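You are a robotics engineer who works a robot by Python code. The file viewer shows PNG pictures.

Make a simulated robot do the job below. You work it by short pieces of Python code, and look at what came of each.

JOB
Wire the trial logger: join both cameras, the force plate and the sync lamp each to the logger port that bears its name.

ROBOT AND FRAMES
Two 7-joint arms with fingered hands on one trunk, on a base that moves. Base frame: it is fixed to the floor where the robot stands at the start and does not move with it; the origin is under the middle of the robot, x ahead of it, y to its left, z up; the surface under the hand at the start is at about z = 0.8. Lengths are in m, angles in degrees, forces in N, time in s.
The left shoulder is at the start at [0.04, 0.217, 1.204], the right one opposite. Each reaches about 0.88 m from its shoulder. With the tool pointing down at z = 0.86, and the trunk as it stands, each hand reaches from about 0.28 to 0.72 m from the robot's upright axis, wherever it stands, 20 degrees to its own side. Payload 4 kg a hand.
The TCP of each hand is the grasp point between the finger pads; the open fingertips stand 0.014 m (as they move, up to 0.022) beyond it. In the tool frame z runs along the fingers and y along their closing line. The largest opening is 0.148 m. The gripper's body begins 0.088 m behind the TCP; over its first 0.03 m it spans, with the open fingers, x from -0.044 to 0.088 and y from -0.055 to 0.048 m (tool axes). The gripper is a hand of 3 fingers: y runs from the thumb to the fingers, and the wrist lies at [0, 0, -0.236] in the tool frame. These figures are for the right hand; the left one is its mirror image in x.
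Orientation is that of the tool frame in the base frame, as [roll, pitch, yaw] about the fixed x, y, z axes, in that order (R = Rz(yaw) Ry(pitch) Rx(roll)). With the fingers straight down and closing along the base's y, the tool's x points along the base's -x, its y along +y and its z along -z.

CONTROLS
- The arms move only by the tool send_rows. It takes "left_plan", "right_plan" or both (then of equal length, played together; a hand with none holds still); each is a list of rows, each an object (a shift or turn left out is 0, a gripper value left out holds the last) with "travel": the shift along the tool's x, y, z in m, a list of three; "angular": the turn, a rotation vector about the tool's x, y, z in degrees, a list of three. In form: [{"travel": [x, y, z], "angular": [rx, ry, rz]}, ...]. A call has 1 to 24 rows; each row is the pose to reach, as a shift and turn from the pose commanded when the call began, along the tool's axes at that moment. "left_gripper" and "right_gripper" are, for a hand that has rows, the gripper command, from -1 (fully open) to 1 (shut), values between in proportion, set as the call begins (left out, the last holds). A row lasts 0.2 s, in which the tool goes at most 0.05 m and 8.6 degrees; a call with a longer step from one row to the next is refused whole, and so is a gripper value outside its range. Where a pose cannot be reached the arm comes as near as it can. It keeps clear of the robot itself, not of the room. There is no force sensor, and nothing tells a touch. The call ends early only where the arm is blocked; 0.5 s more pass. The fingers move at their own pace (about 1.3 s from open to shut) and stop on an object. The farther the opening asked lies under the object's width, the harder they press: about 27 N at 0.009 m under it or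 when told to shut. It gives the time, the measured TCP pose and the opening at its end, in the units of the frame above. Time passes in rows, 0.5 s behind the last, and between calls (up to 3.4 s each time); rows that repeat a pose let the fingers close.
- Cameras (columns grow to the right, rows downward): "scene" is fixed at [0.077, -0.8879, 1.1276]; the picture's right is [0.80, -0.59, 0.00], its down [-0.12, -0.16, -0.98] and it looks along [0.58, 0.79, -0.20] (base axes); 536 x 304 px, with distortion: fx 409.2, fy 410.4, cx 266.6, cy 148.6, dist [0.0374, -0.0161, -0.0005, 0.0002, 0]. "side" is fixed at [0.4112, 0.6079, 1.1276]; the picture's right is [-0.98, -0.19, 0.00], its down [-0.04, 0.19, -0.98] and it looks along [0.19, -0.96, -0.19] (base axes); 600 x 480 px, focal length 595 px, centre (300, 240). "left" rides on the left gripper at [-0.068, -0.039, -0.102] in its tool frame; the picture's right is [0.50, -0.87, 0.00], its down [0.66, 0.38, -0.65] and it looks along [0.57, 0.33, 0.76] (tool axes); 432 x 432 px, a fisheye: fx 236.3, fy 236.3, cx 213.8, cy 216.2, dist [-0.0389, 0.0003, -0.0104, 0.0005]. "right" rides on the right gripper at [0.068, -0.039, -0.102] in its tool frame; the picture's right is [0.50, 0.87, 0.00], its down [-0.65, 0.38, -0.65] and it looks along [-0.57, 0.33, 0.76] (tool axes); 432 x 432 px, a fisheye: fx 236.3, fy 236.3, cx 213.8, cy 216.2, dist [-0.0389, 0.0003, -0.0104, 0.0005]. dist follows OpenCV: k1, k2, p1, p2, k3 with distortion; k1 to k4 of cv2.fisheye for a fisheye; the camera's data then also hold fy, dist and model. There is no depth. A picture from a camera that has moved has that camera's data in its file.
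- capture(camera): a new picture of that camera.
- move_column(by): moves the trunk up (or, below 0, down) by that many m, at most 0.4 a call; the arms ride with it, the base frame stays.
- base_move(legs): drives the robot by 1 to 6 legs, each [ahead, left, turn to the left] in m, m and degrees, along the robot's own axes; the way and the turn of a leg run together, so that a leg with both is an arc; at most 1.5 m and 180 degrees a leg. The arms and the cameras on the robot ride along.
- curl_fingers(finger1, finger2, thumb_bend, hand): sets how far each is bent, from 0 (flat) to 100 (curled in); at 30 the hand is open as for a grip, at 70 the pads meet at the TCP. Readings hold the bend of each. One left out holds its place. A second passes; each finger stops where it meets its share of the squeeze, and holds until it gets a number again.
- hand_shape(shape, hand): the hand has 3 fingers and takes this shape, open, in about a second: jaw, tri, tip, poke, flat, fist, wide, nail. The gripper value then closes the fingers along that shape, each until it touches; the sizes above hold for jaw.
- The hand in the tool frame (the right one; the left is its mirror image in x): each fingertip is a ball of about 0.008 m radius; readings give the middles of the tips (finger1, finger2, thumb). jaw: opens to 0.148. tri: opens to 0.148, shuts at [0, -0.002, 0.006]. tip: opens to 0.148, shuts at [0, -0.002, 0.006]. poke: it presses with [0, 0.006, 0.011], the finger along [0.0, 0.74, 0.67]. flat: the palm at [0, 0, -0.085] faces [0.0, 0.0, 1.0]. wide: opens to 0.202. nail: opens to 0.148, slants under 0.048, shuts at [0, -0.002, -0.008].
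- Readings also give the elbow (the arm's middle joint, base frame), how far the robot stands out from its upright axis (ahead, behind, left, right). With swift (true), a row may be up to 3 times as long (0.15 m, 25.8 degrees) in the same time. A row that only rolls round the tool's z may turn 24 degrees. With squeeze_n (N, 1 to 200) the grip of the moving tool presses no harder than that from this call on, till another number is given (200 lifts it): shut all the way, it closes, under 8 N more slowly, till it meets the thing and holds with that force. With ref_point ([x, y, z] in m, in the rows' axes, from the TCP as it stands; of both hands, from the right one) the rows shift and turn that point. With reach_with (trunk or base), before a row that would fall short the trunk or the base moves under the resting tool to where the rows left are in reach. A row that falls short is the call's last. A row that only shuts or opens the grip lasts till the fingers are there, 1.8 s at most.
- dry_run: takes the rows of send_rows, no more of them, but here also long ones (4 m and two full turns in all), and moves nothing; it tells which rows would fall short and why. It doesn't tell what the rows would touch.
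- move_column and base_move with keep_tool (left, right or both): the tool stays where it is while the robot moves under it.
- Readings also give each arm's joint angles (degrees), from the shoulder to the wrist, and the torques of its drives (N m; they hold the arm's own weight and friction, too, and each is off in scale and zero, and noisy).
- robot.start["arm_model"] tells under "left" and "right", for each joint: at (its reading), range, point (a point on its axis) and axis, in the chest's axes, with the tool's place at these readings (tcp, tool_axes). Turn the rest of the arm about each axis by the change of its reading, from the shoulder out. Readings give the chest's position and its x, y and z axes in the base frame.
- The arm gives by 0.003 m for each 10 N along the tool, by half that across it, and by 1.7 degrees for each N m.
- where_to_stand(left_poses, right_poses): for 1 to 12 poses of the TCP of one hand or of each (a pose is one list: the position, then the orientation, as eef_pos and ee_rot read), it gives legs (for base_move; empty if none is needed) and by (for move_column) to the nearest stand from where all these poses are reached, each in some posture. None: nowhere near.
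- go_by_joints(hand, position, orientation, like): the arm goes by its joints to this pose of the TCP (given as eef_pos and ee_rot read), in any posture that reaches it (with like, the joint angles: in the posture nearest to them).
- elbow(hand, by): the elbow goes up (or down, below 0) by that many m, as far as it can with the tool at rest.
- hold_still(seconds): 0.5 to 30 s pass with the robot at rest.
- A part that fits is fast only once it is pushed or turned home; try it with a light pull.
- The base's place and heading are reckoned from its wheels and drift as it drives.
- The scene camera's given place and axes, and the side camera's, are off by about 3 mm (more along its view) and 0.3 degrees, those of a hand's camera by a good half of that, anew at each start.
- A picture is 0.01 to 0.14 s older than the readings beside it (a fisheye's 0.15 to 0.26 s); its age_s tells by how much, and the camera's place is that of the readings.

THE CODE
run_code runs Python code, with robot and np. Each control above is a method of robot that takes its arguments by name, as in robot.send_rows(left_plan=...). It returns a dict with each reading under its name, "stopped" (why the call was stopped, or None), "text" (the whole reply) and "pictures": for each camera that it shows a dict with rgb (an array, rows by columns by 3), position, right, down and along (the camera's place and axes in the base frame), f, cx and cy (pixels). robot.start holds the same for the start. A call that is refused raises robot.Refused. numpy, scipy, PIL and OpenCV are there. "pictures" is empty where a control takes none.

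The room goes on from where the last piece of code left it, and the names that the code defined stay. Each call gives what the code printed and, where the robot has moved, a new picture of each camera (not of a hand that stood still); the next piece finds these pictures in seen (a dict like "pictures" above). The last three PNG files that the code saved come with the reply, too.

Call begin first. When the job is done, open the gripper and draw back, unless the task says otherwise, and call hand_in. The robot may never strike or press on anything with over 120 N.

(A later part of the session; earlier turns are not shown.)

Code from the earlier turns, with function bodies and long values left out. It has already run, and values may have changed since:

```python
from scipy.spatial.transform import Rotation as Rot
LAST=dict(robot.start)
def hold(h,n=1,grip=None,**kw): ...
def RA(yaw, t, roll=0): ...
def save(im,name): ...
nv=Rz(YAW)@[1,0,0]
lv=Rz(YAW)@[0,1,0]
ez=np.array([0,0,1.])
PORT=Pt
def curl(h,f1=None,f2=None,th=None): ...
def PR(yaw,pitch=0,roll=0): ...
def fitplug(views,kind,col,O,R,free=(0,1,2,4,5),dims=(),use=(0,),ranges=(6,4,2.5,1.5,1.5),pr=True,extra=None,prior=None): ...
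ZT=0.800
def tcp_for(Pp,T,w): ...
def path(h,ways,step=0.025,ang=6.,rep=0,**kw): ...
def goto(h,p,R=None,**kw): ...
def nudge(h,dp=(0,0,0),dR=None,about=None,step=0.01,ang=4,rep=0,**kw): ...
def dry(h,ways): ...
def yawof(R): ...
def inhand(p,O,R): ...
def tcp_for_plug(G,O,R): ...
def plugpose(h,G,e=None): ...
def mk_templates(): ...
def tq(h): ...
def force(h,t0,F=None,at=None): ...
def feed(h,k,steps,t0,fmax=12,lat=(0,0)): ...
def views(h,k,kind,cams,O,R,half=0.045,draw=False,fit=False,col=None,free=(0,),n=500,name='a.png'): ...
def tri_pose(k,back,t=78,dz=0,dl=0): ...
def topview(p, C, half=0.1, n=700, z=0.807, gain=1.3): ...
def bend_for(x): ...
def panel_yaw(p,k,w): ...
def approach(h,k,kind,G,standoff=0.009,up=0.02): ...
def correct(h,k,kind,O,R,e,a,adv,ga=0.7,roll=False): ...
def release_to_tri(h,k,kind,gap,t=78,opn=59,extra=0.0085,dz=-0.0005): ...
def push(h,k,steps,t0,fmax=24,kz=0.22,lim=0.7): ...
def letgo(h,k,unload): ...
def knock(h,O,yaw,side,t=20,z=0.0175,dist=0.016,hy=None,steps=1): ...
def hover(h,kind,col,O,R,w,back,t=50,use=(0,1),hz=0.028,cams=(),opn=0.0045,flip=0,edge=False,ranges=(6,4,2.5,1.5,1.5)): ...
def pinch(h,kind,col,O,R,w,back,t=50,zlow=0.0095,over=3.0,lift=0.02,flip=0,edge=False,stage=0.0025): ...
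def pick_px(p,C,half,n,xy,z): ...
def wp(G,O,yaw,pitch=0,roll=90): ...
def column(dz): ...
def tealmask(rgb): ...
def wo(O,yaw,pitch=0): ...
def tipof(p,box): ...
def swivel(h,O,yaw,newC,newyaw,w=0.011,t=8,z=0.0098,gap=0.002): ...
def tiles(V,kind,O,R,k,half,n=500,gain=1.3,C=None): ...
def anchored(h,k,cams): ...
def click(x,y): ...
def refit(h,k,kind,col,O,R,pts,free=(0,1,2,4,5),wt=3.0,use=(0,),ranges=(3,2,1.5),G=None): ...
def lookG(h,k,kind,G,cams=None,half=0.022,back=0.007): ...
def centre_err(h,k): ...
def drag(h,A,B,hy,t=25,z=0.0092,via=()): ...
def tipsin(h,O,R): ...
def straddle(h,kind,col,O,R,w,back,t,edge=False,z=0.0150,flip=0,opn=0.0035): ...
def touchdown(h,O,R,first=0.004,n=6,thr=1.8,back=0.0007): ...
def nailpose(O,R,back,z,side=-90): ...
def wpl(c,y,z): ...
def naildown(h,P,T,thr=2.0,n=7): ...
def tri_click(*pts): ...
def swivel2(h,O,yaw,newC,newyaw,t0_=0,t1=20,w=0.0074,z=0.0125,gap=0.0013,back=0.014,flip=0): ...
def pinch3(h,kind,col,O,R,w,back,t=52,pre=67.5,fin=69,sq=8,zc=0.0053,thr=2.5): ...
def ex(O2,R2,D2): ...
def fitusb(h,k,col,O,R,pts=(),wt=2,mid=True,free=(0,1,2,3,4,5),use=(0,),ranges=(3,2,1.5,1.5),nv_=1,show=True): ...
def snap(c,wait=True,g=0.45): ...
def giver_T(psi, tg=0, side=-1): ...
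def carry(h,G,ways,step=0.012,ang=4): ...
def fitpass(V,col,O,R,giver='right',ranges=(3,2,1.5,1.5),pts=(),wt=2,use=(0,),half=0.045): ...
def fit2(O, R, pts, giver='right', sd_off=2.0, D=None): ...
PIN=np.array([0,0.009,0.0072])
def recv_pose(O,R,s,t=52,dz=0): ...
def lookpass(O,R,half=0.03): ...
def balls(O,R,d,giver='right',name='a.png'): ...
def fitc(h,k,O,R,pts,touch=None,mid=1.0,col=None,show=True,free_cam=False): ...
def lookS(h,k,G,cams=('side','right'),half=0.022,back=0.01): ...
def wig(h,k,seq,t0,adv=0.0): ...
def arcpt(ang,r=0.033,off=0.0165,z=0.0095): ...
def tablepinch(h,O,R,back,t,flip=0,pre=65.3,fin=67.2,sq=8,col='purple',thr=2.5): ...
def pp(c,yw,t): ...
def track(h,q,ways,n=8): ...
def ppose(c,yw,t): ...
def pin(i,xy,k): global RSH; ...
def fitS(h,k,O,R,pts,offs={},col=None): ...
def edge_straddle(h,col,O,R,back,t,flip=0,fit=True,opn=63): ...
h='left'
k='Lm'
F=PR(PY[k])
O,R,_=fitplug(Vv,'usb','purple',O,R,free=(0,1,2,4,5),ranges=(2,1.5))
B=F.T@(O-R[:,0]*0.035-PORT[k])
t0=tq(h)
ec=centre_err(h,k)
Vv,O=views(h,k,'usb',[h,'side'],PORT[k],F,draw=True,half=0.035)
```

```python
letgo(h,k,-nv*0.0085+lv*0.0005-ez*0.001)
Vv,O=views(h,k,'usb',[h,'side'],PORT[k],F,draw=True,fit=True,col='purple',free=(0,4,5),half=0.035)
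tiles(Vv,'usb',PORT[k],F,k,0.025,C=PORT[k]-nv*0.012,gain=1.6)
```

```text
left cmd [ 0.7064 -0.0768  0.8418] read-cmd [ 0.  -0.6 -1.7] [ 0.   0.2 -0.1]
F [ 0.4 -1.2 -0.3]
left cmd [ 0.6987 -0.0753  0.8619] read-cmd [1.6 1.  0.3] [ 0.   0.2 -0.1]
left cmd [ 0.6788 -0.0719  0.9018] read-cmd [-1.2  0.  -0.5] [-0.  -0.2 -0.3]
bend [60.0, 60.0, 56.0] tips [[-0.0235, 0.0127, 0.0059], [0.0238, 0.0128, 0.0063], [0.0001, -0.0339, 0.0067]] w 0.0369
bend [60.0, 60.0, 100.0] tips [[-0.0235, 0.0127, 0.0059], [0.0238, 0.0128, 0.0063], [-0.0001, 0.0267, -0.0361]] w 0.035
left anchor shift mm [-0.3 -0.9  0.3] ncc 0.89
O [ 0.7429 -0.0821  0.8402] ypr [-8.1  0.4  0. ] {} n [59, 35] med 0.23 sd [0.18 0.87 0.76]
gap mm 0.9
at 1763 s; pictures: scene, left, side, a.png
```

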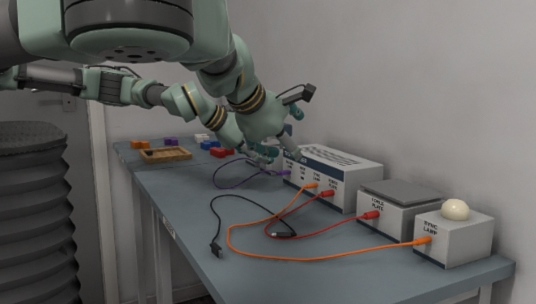

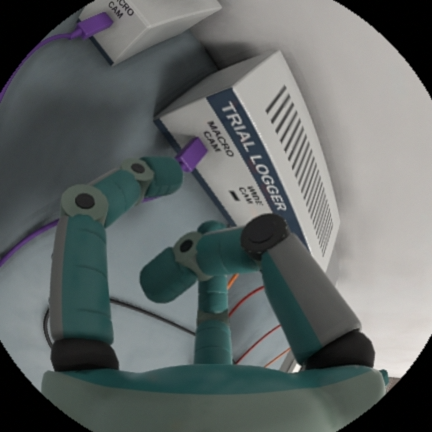

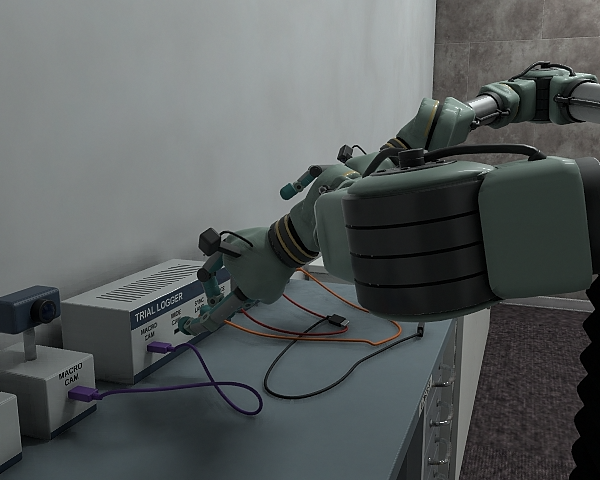

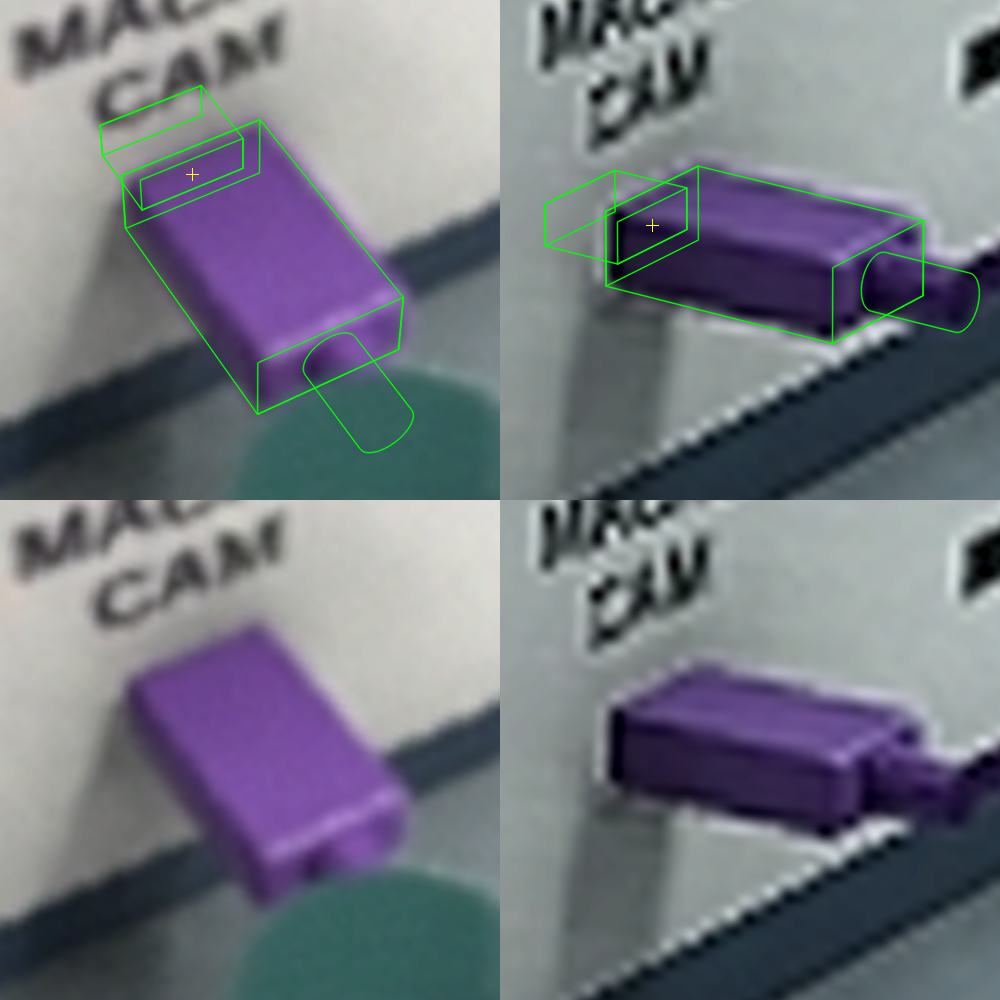

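```python
path('left',[(np.array([0.62,-0.03,0.96]),RA(-15,55)),(np.array([0.56,0.12,0.99]),RA(-30,50))])
curl('right',40,40,38)
goto('right',[0.50,-0.22,0.96],RA(-30,10))
pr_=snap('right'); pl=snap('left',wait=False)
```

```text
left cmd [0.56   0.1203 0.9902] read-cmd [0.2 1.7 1.5] [-0.1 -0.1  0. ]
bend [44.0, 44.0, 39.0] tips [[0.0485, 0.0284, 0.0082], [-0.0494, 0.0284, 0.0067], [-0.0001, -0.0706, 0.0056]] w 0.0946
right cmd [ 0.5001 -0.2202  0.9602] read-cmd [ 1.  -1.6  1.6] [ 0.  -0.1 -0. ]
at 1771 s; pictures: scene, right, left, side
```

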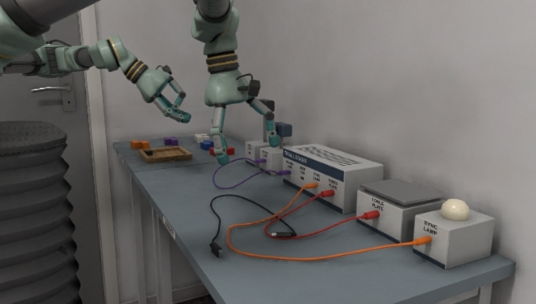

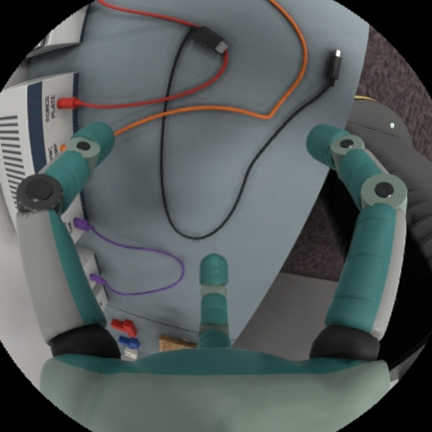

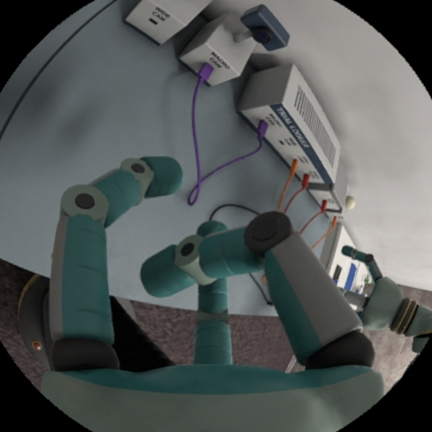

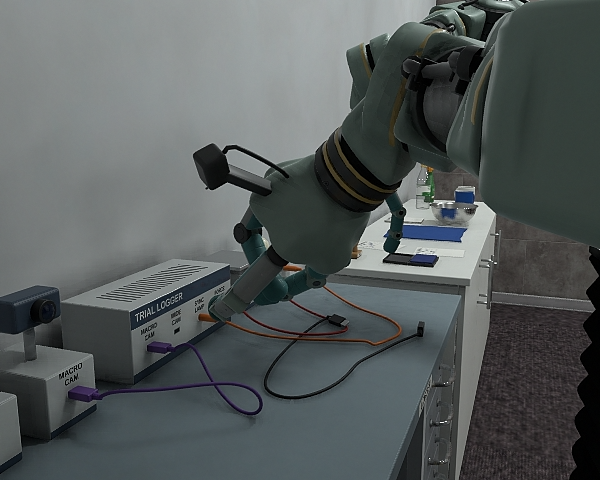

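```python
save(np.hstack([topview(pr_,(0.55,-0.19),0.24,800,z=0.803,gain=1.7),topview(pr_,(0.47,-0.29),0.12,800,z=0.805,gain=1.7)]),'a.png')
ps=snap('side',wait=False); pc=snap('scene',wait=False)
from PIL import Image
a=np.array(Image.fromarray(ps['rgb'][280:410,220:450]).resize((920,520),Image.BICUBIC)); b=np.array(Image.fromarray(pc['rgb'][170:274,190:340]).resize((750,520),Image.BICUBIC))
save(np.clip(np.hstack([a,b])*1.7,0,255).astype(np.uint8),'b.png')
```

```text
at 1771 s; pictures: a.png, b.png
```

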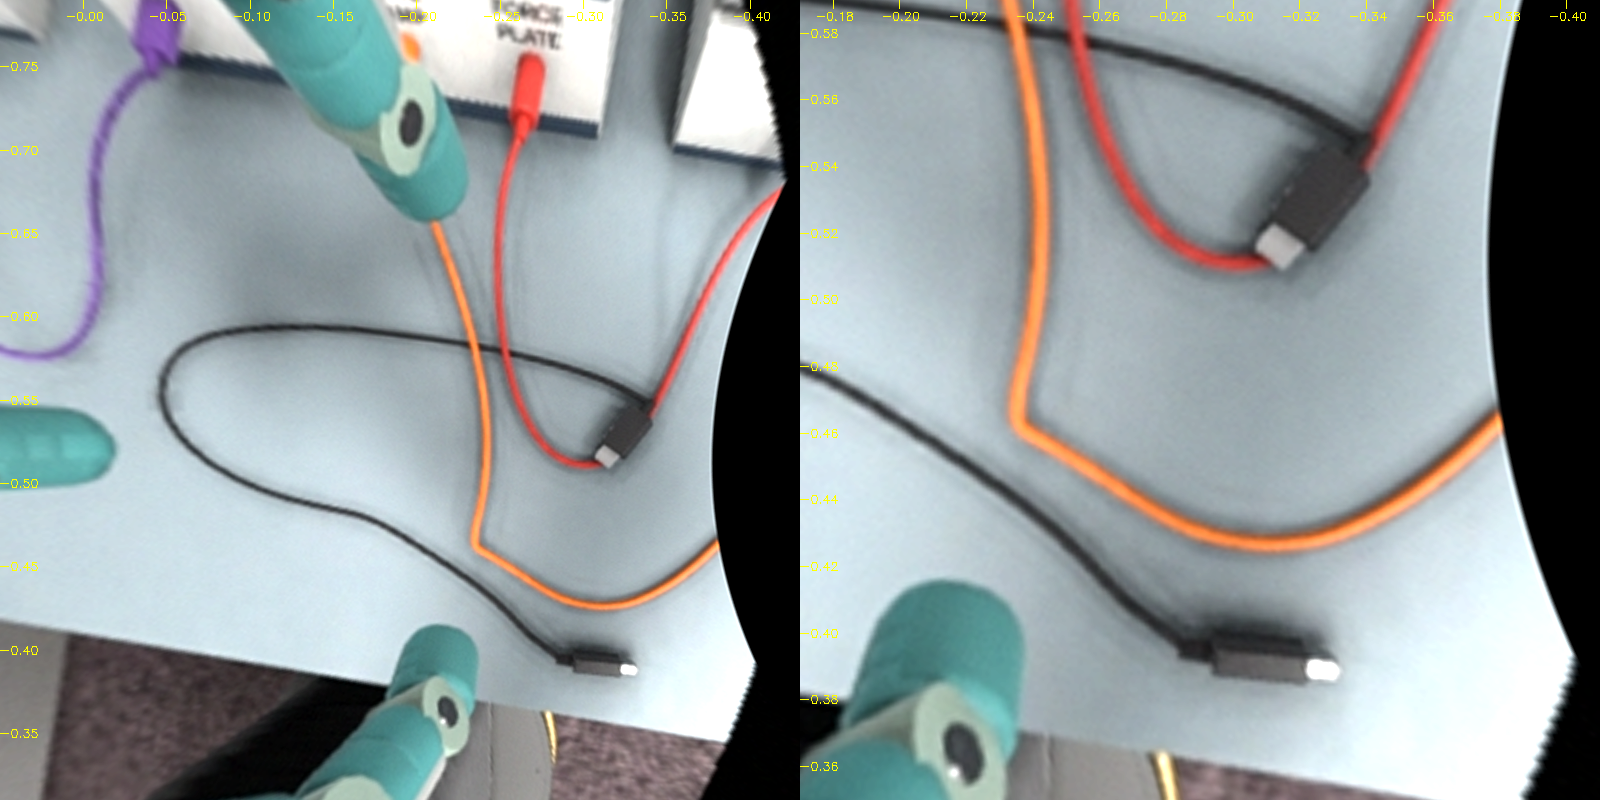

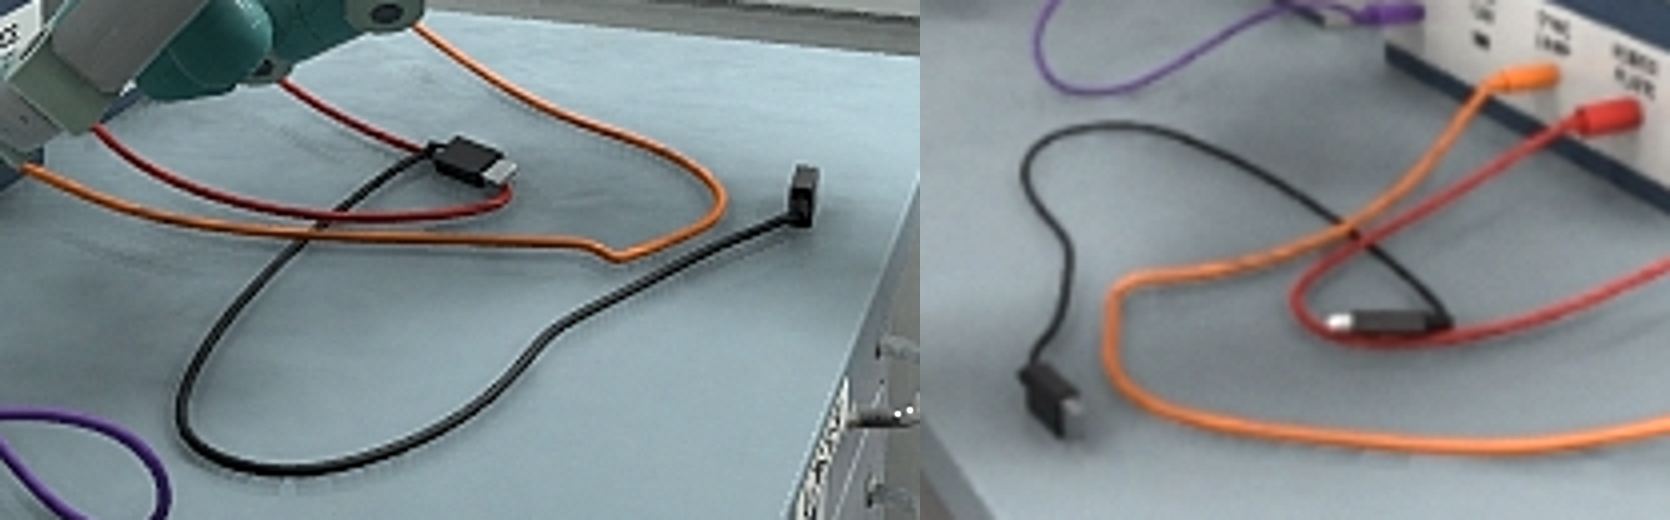

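```python
h='right'
O=np.array([0.392,-0.318,0.808]); R=PR(-93,0,-90)
curl(h,61,61,56); hold(h,1,squeeze_n=12)
T=RA(-93,3); Pp=O-0.008*R[:,0]; Pp[2]=ZT+0.045
ways=[(tcp_for(Pp+ez*0.05,T,0.008),T),(tcp_for(Pp,T,0.008),T)]
dry(h,ways); path(h,ways)
pa=snap(h); ps=snap('scene',wait=False)
O,R,_=fitplug([pa],'usb','black',O,R,free=(0,2,4),use=(0,))
tiles([pa,ps],'usb',O,R,None,0.035,600,gain=1.8,C=O-0.012*R[:,0]); print(LAST['right_joint angles'])
```

```text
bend [54.0, 55.0, 56.0] tips [[0.0322, 0.019, 0.0067], [-0.0313, 0.018, 0.0076], [0.0006, -0.0336, 0.0064]] w 0.0464
every row is in reach
right cmd [ 0.3921 -0.3174  0.8514] read-cmd [ 0.1 -1.5  0. ] [-0.5  0.1  0. ]
O [ 0.3946 -0.3188  0.808 ] ypr [-95.8   0.  -90. ] {} n [58] med 0.14 sd [0.18 0.15 0.56]
[113.5, 59.3, -127.4, 124.3, 113.8, -86.1, -0.4]
at 1777 s; pictures: scene, right, side, a.png
```

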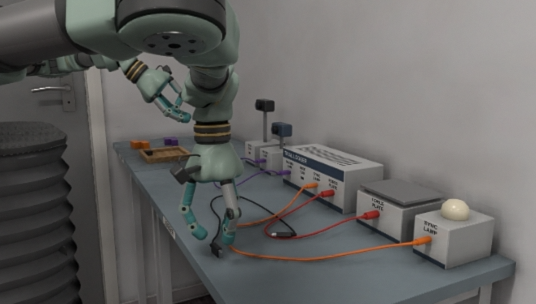

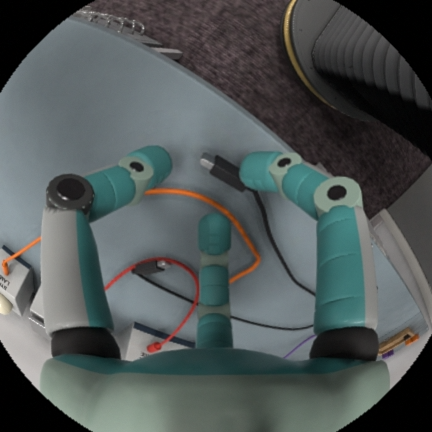

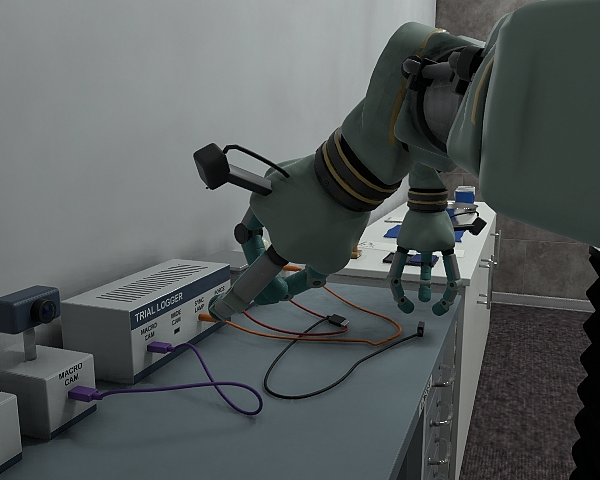

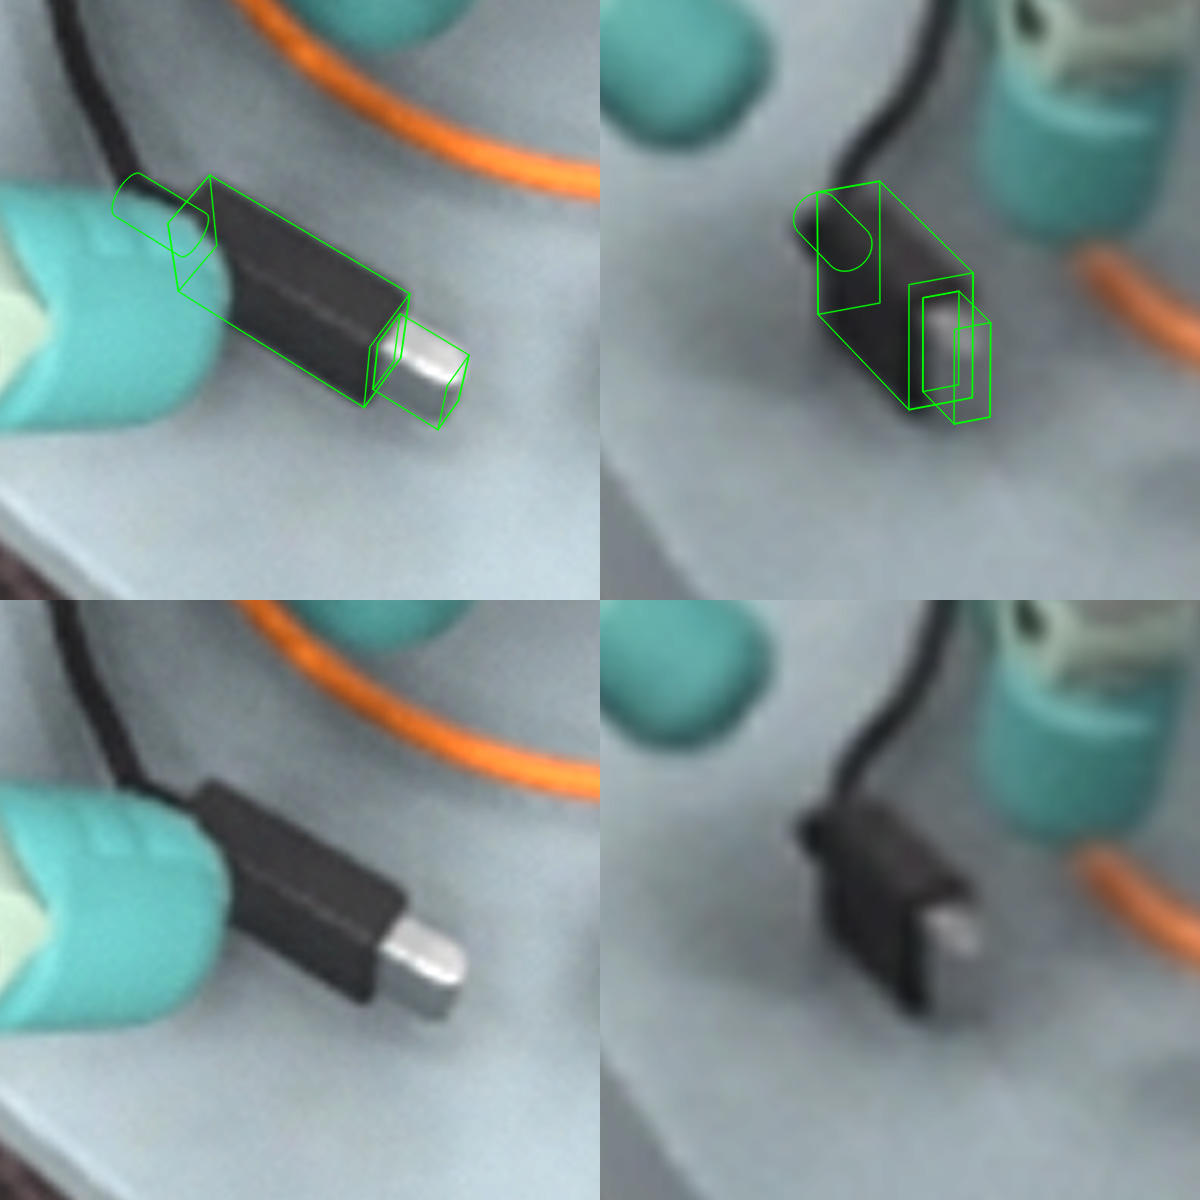

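```python
curl(h,61,61,56)
O,R=edge_straddle(h,'black',O,R,0.009,3)
nudge(h,(0,0,-0.006),step=0.003,pr=False)
curl(h,66,66); print(tipsin(h,O,R))
t0=tq(h)
nudge(h,(0,0,-0.003),step=0.0015,pr=False); print(force(h,t0),tipsin(h,O,R))
curl(h,70,70); print(force(h,t0),tipsin(h,O,R))
pa=snap(h); GR=inhand(pa,O,R)
nudge(h,(0,0,0.02),step=0.005,pr=False)
pb=snap(h); O2,R2=plugpose(h,GR,pb['tcp'])
tiles([pb],'usb',O2,R2,None,0.035,600,gain=1.8,C=O2-0.012*R2[:,0])
```

```text
bend [61.0, 61.0, 56.0] tips [[0.0208, 0.0115, 0.0057], [-0.0211, 0.0131, 0.0061], [0.0006, -0.0336, 0.0064]] w 0.0358
bend [63.0, 63.0, 56.0] tips [[0.0185, 0.0096, 0.007], [-0.0186, 0.0108, 0.0056], [0.0006, -0.0336, 0.0064]] w 0.0326
O [ 0.3951 -0.3202  0.808 ] ypr [-95.3  -0.  -90. ] {} n [58] med 0.13 sd [0.21 0.14 0.52]
right cmd [ 0.3952 -0.3183  0.8263] read-cmd [-0.2 -0.1 -0.4] [0.  0.1 0. ]
O [ 0.3956 -0.3202  0.808 ] ypr [-95.5   0.  -90. ] {} n [46] med 0.11 sd [0.14 0.13 0.5 ]
[[-10.7, -11.5, -19.7], [-12.1, -12.8, 17.4]] [105.9, 60.1, -122.9, 123.0, 109.9, -86.1, 2.2]
bend [66.0, 66.0, 56.0] tips [[0.0144, 0.0081, 0.0063], [-0.0138, 0.0077, 0.0057], [0.0006, -0.0336, 0.0064]] w 0.0289
[[-8.8, -7.2, -16.0], [-8.6, -7.8, 12.2]]
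[-0.8929 -0.4518  1.7286] [[-8.7, -3.7, -15.1], [-8.4, -4.3, 13.1]]
bend [67.0, 68.0, 56.0] tips [[0.0115, 0.0052, 0.0081], [-0.0103, 0.0055, 0.008], [0.0006, -0.0336, 0.0064]] w 0.0255
[-0.5686  0.3272  3.7459] [[-6.4, -3.0, -12.1], [-6.8, -3.1, 9.7]]
at 1789 s; pictures: scene, right, side, a.png
```

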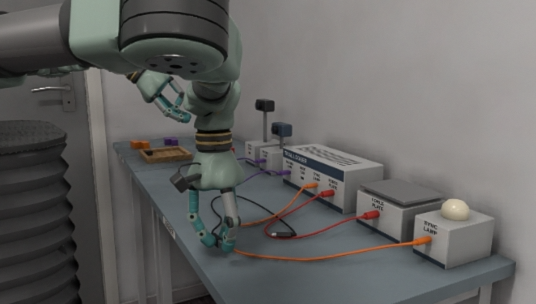

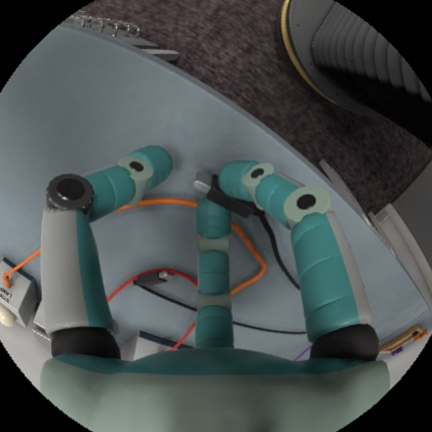

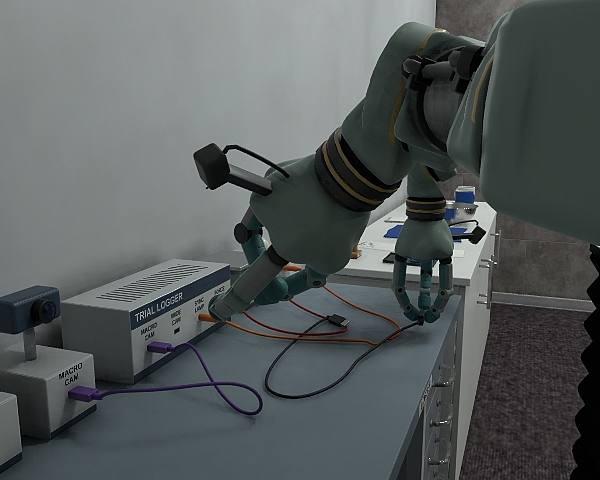

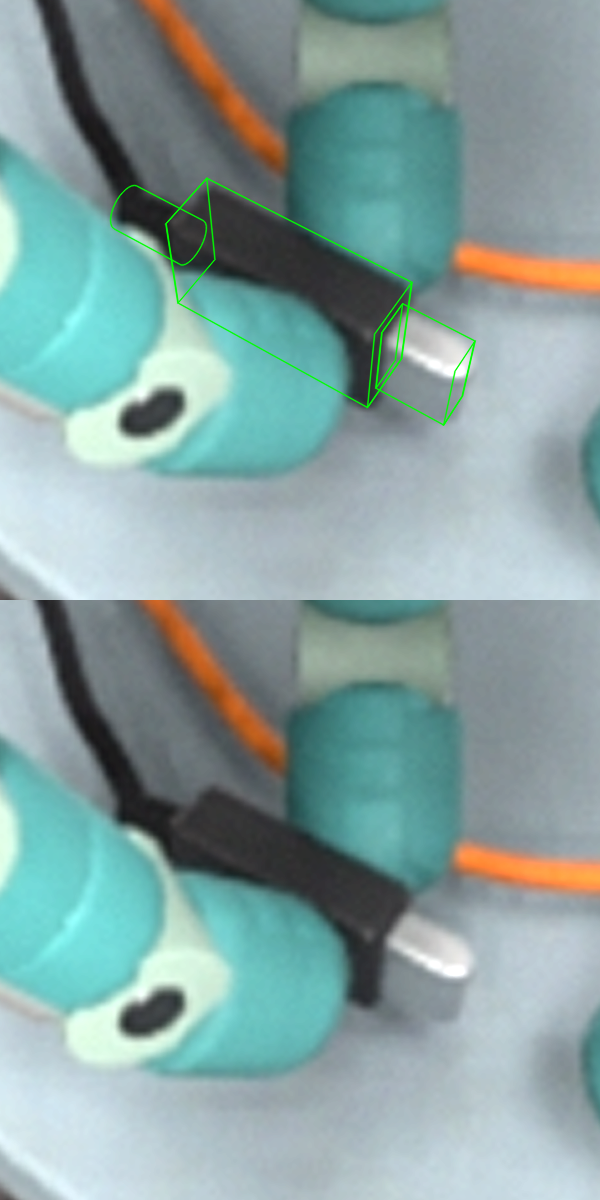

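```python
goto('left',[0.52,0.22,0.96],RA(-60,50))
carry('right',GR,[([.41,-.30,.88],PR(-92,0,-90)),([.46,-.15,.91],PR(-80,0,-90))])
pb=snap('right'); O2,R2=plugpose('right',GR,pb['tcp'])
tiles([pb],'usb',O2,R2,None,0.035,400,gain=1.8,C=O2-0.012*R2[:,0])
```

```text
left cmd [0.5203 0.2199 0.96  ] read-cmd [ 2.3 -0.4 -0.2] [-0.  0. -0.]
right cmd [ 0.4587 -0.1487  0.9204] read-cmd [-0.9 -0.7  0.7] [0.1 0.1 0.1]
at 1798 s; pictures: scene, right, left, side, a.png
```

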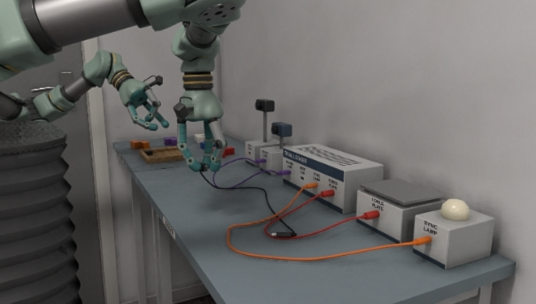

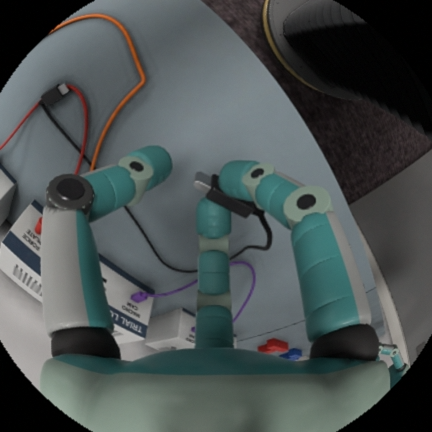

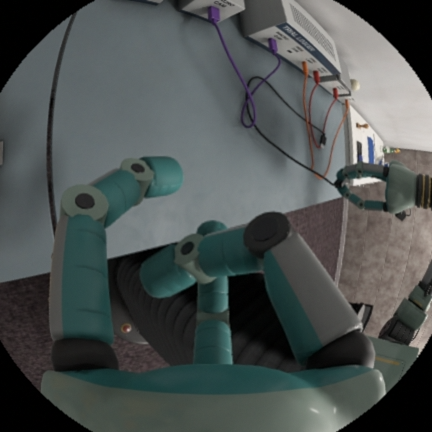

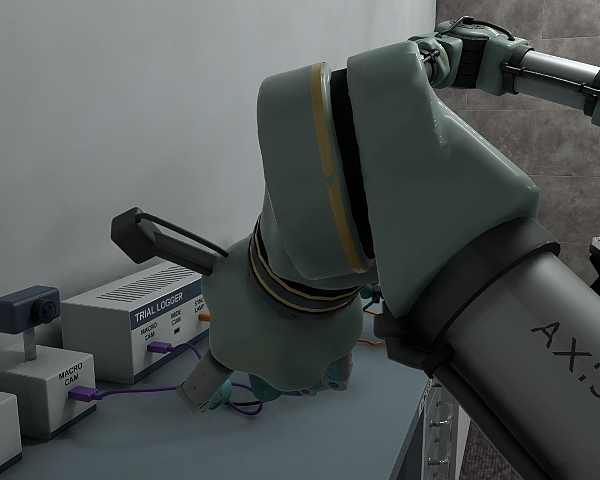

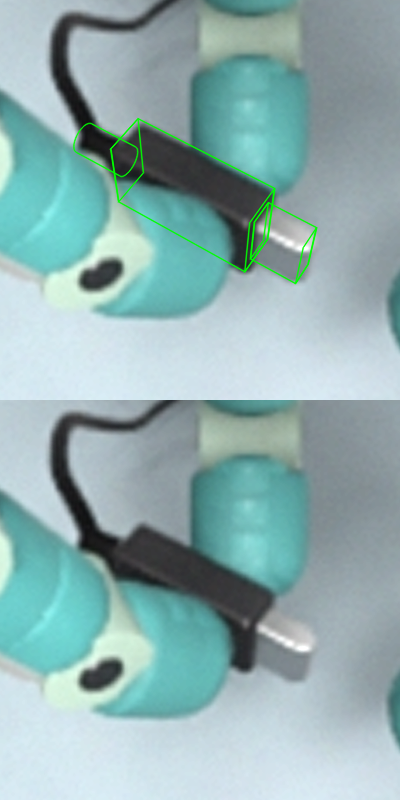

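```python
ways=[([.52,-.03,.92],PR(-65,0,-90)),([.545,.005,.925],PR(-60,0,-45)),([.555,0.005,.93],PR(-60,0,0))]
dry('right',[tcp_for_plug(GR,np.array(o),r) for o,r in ways])
carry('right',GR,ways)
O,R=plugpose('right',GR); print(O,Rot.from_matrix(R).as_euler('ZYX',degrees=True))
curl('left',62,62,100)
p,T=recv_pose(O,R,-75,dz=30)
dry('left',[(p,T),recv_pose(O,R,-21.5)])
goto('left',p,T)
lookpass(O,R,0.045)
```

```text
every row is in reach
right cmd [0.5455 0.0012 0.9293] read-cmd [0.9 0.3 1. ] [ 0.1 -0.1 -0.2]
[0.5555 0.0051 0.9305] [-60.1063  -0.0044   0.0782]
bend [62.0, 62.0, 100.0] tips [[-0.0208, 0.0103, 0.0061], [0.0205, 0.0111, 0.0067], [0.0007, 0.028, -0.0377]] w 0.0358
every row is in reach
left cmd [0.5179 0.0701 0.9718] read-cmd [-0.4 -1.1 -1.7] [0.1 0.  0.3]
[[-76.5, 20.4, 28.7], [-76.4, -20.9, 27.7]] [62.0, 62.0, 100.0] [67.0, 68.0, 56.0]
at 1810 s; pictures: scene, right, left, side, a.png
```

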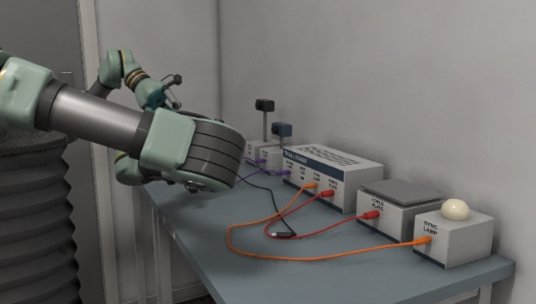

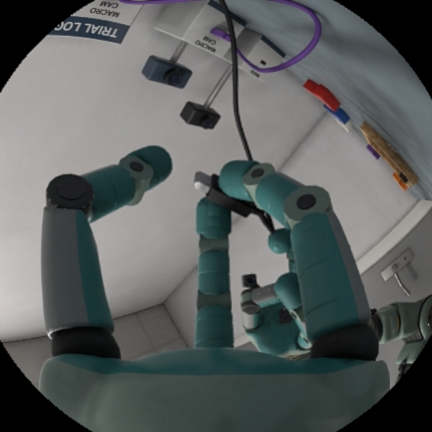

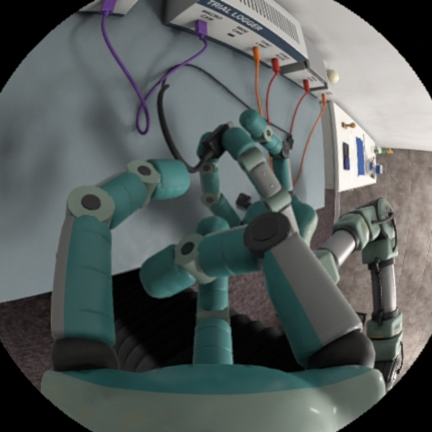

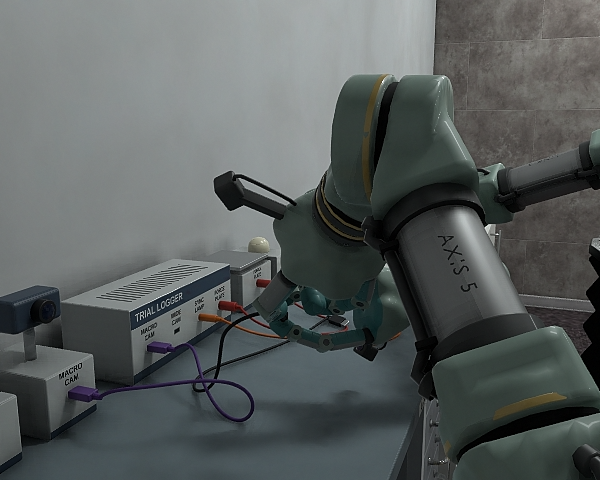

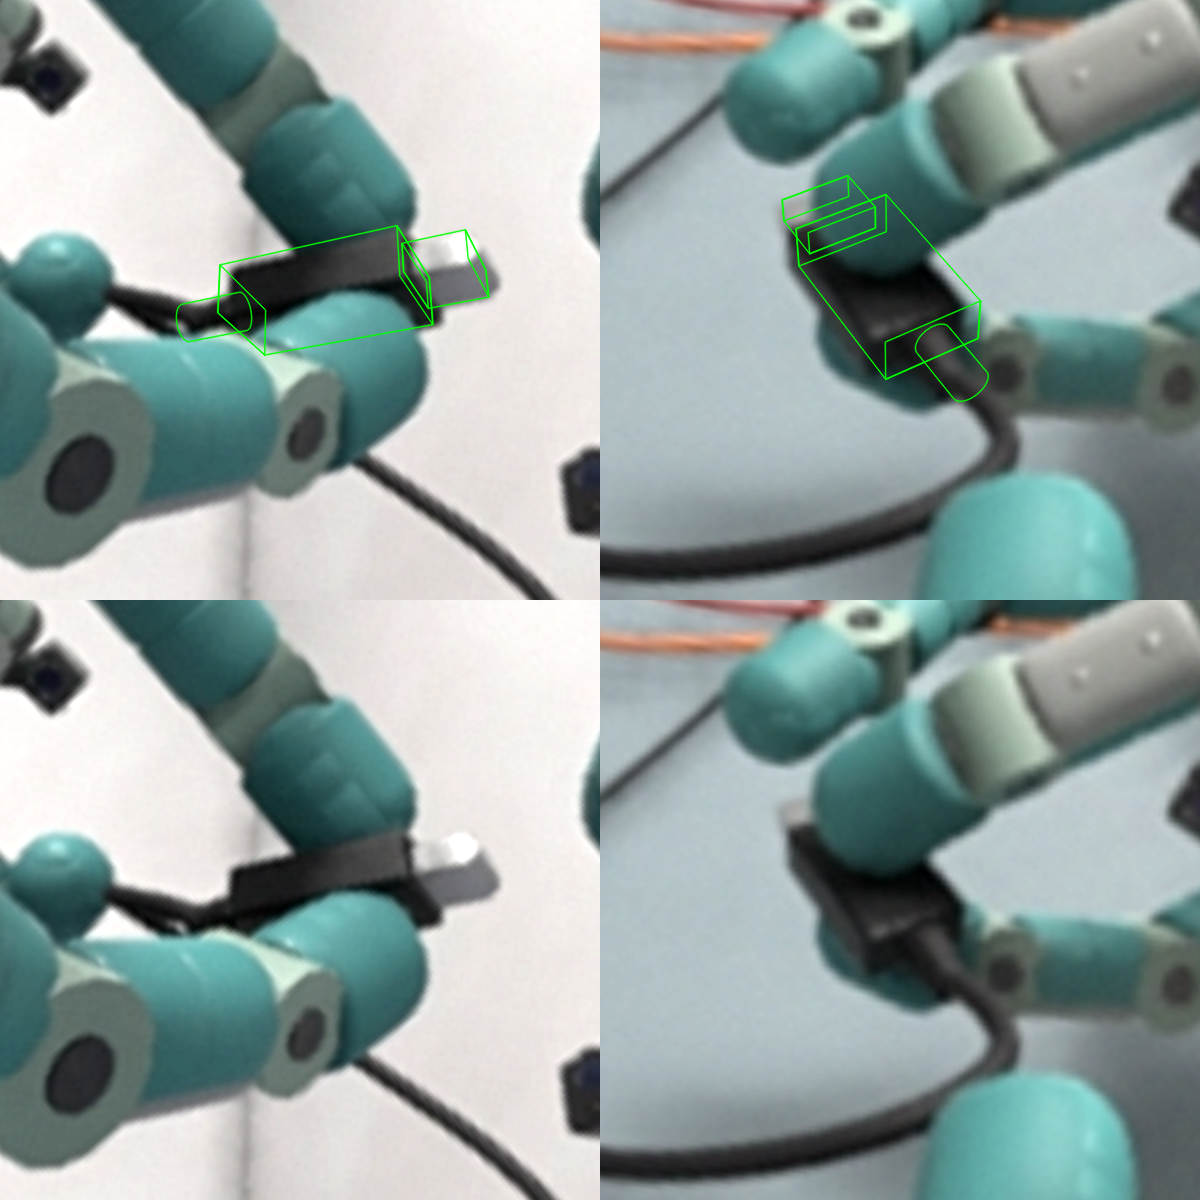

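```python
pts=[((408,230),(0,-8,4)),((230,270),(-27.5,-8,4)),((443,322),(0,8,-4)),((865,340),(-27.5,8,4)),((865,376),(-27.5,8,-4)),((964,298),(-27.5,-8,4)),((788,232),(0,8,4)),((790,264),(0,8,-4))]
O,R,d=fit2(O,R,pts)
path('left',[recv_pose(O,R,-48,dz=22),recv_pose(O,R,-36,dz=8)],step=0.006)
lookpass(O,R,0.03)
```

```text
O [0.557  0.0032 0.9286] ypr [-62.6   0.9   1.2] offset [-0.8  0.4  1. ] res px [ 0.1  0.5 -0.3  0.   0.1 -1.2  0.2  0.2 -0.1  0.3 -0.9  0.   1.  -0.4 -0.1 -0.1] sd [0.4 1.4 1.5 1.9 1.  1.  0.9 1.4 1.5]
right tips [[-7.5, -3.1, -9.9], [-8.0, -3.0, 10.1]]
left tips [[-80.2, 17.3, 29.2], [-78.4, -23.9, 29.0]]
left cmd [0.5399 0.0349 0.9486] read-cmd [-1.4  0.4 -0.5] [-0.1  0.   0.2]
[[-38.2, 20.2, 7.4], [-38.2, -21.1, 6.5]] [62.0, 62.0, 100.0] [67.0, 68.0, 56.0]
at 1813 s; pictures: scene, right, left, side, b.png, a.png
```

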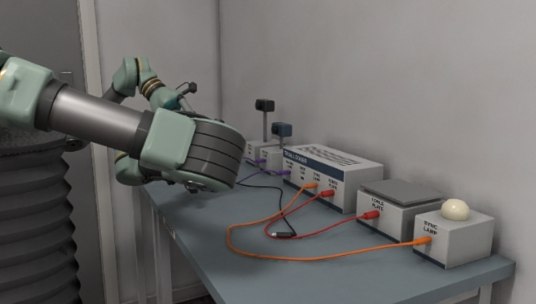

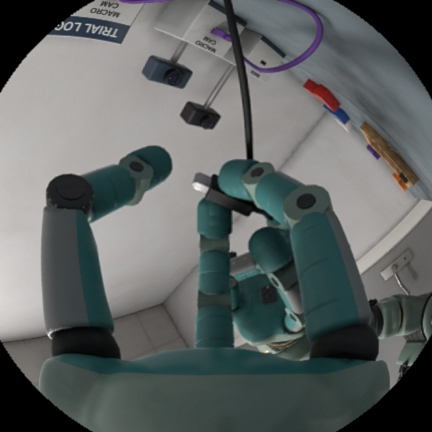

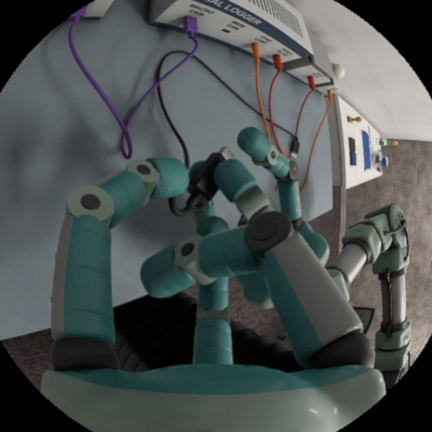

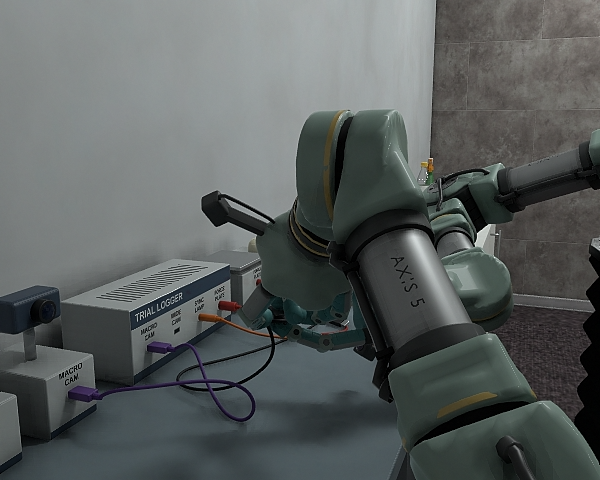

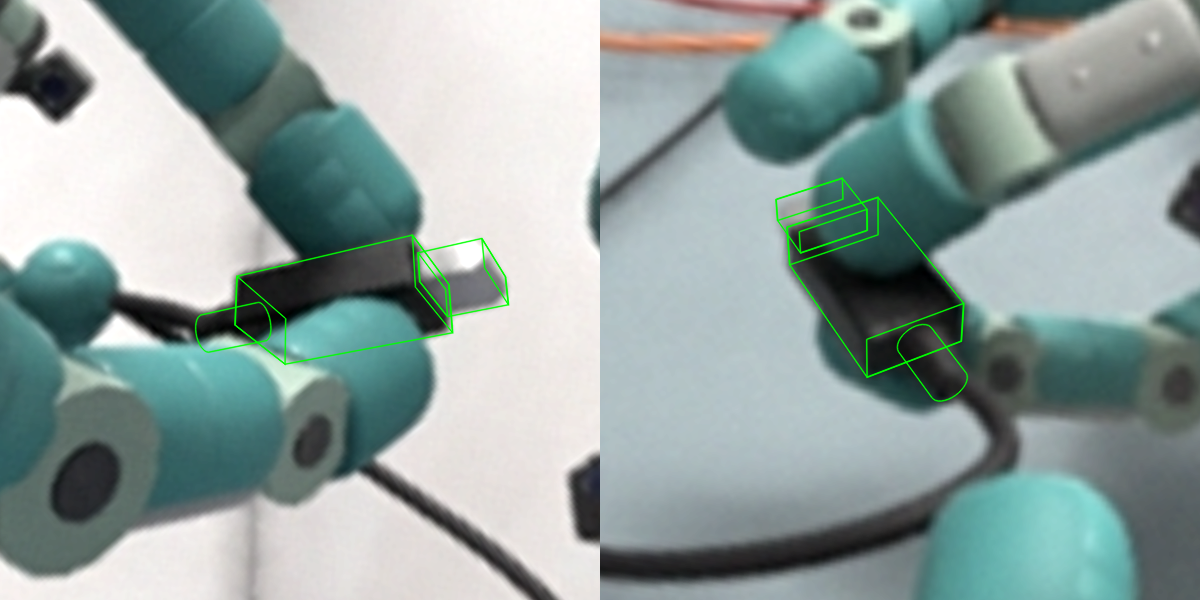

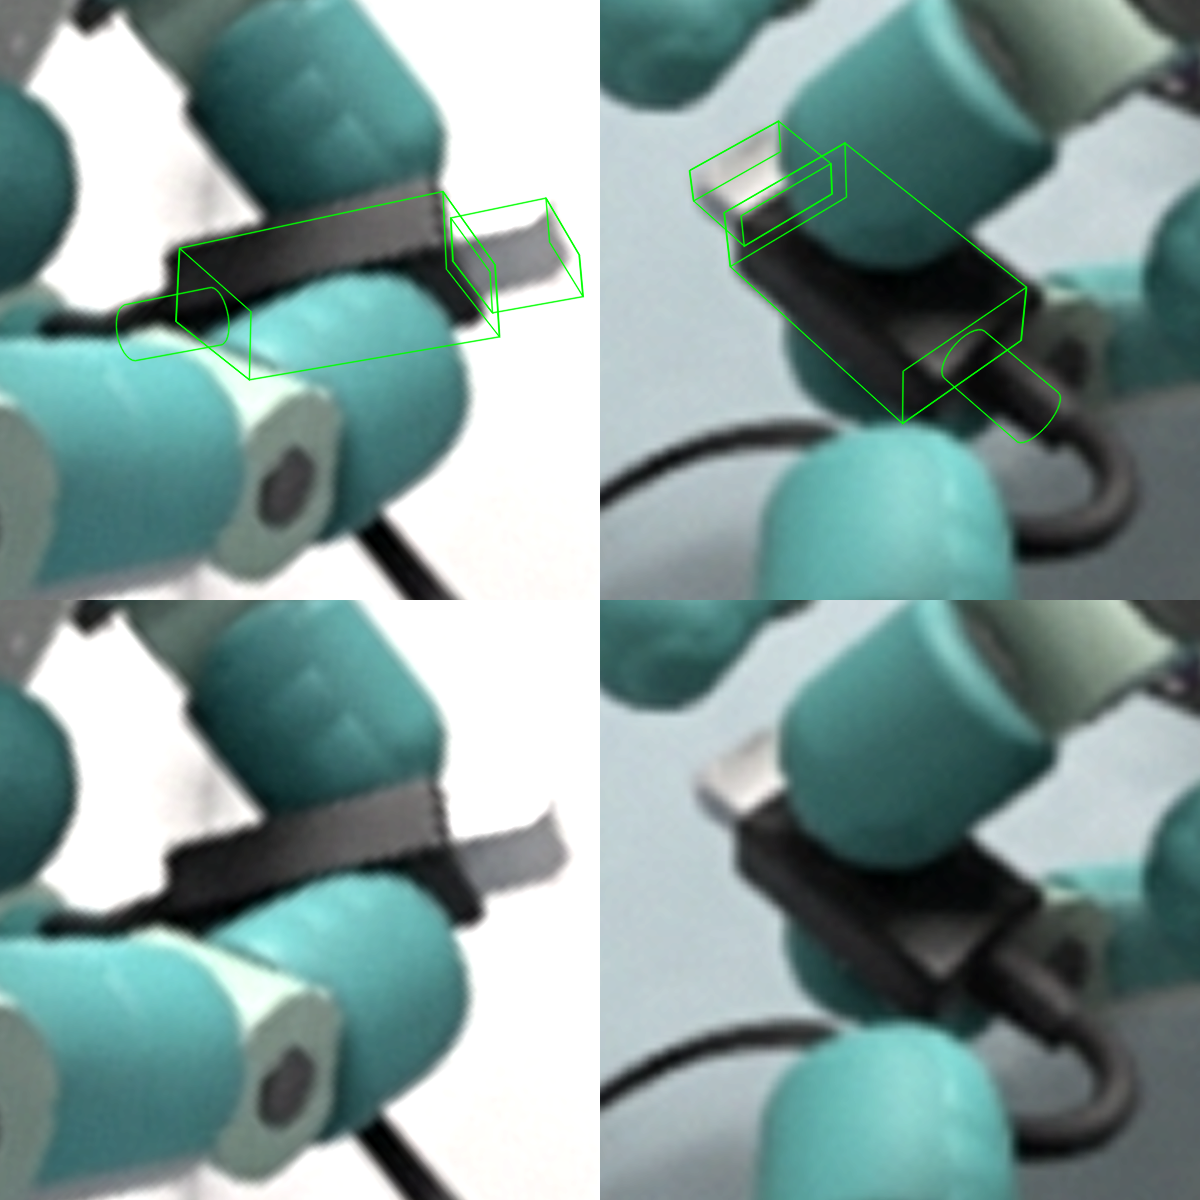

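```python
pts=[((436,170),(0,-8,4)),((167,255),(-27.5,-8,4)),((484,318),(0,8,-4)),((940,378),(-27.5,8,4)),((940,428),(-27.5,8,-4)),((1040,290),(-27.5,-8,4)),((737,222),(0,8,4)),((738,268),(0,8,-4))]
O,R,d=fit2(O,R,pts)
Rr=PR(yawof(R),0,0)
def recv2(O,R,s,dz=0,t=52):
    T=PR(yawof(R),0,np.degrees(np.arcsin(R[2,1])))@RA(0,t); return O+R@np.array([s,0,dz])*1e-3-T@PIN,T
goto('left',*recv2(O,R,-31,dz=2),step=0.004,pr=False)
goto('left',*recv2(O,R,-21.5,dz=0),step=0.003)
lookpass(O,R,0.03)
```

```text
O [0.5565 0.0029 0.9283] ypr [-55.5  -7.4   0.6] offset [-0.1  1.   2.4] res px [ 0.  -0.3 -0.   1.5 -0.  -0.3 -0.9  0.2  0.1 -1.4  0.1  0.6  0.3  0.1  0.  -0.2] sd [0.3 1.2 1.4 1.9 1.6 1.1 1.  1.5 1.5]
right tips [[-9.0, -2.4, -11.0], [-6.7, -2.6, 10.0]]
left tips [[-33.8, 25.3, 13.0], [-39.1, -15.6, 12.3]]
left cmd [0.5444 0.0206 0.9371] read-cmd [1.  0.5 0.5] [ 0.3 -0.1 -0.4]
[[-23.7, 20.6, -1.0], [-23.2, -19.7, -0.9]] [62.0, 62.0, 100.0] [67.0, 68.0, 56.0]
at 1816 s; pictures: scene, right, left, side, b.png, a.png
```

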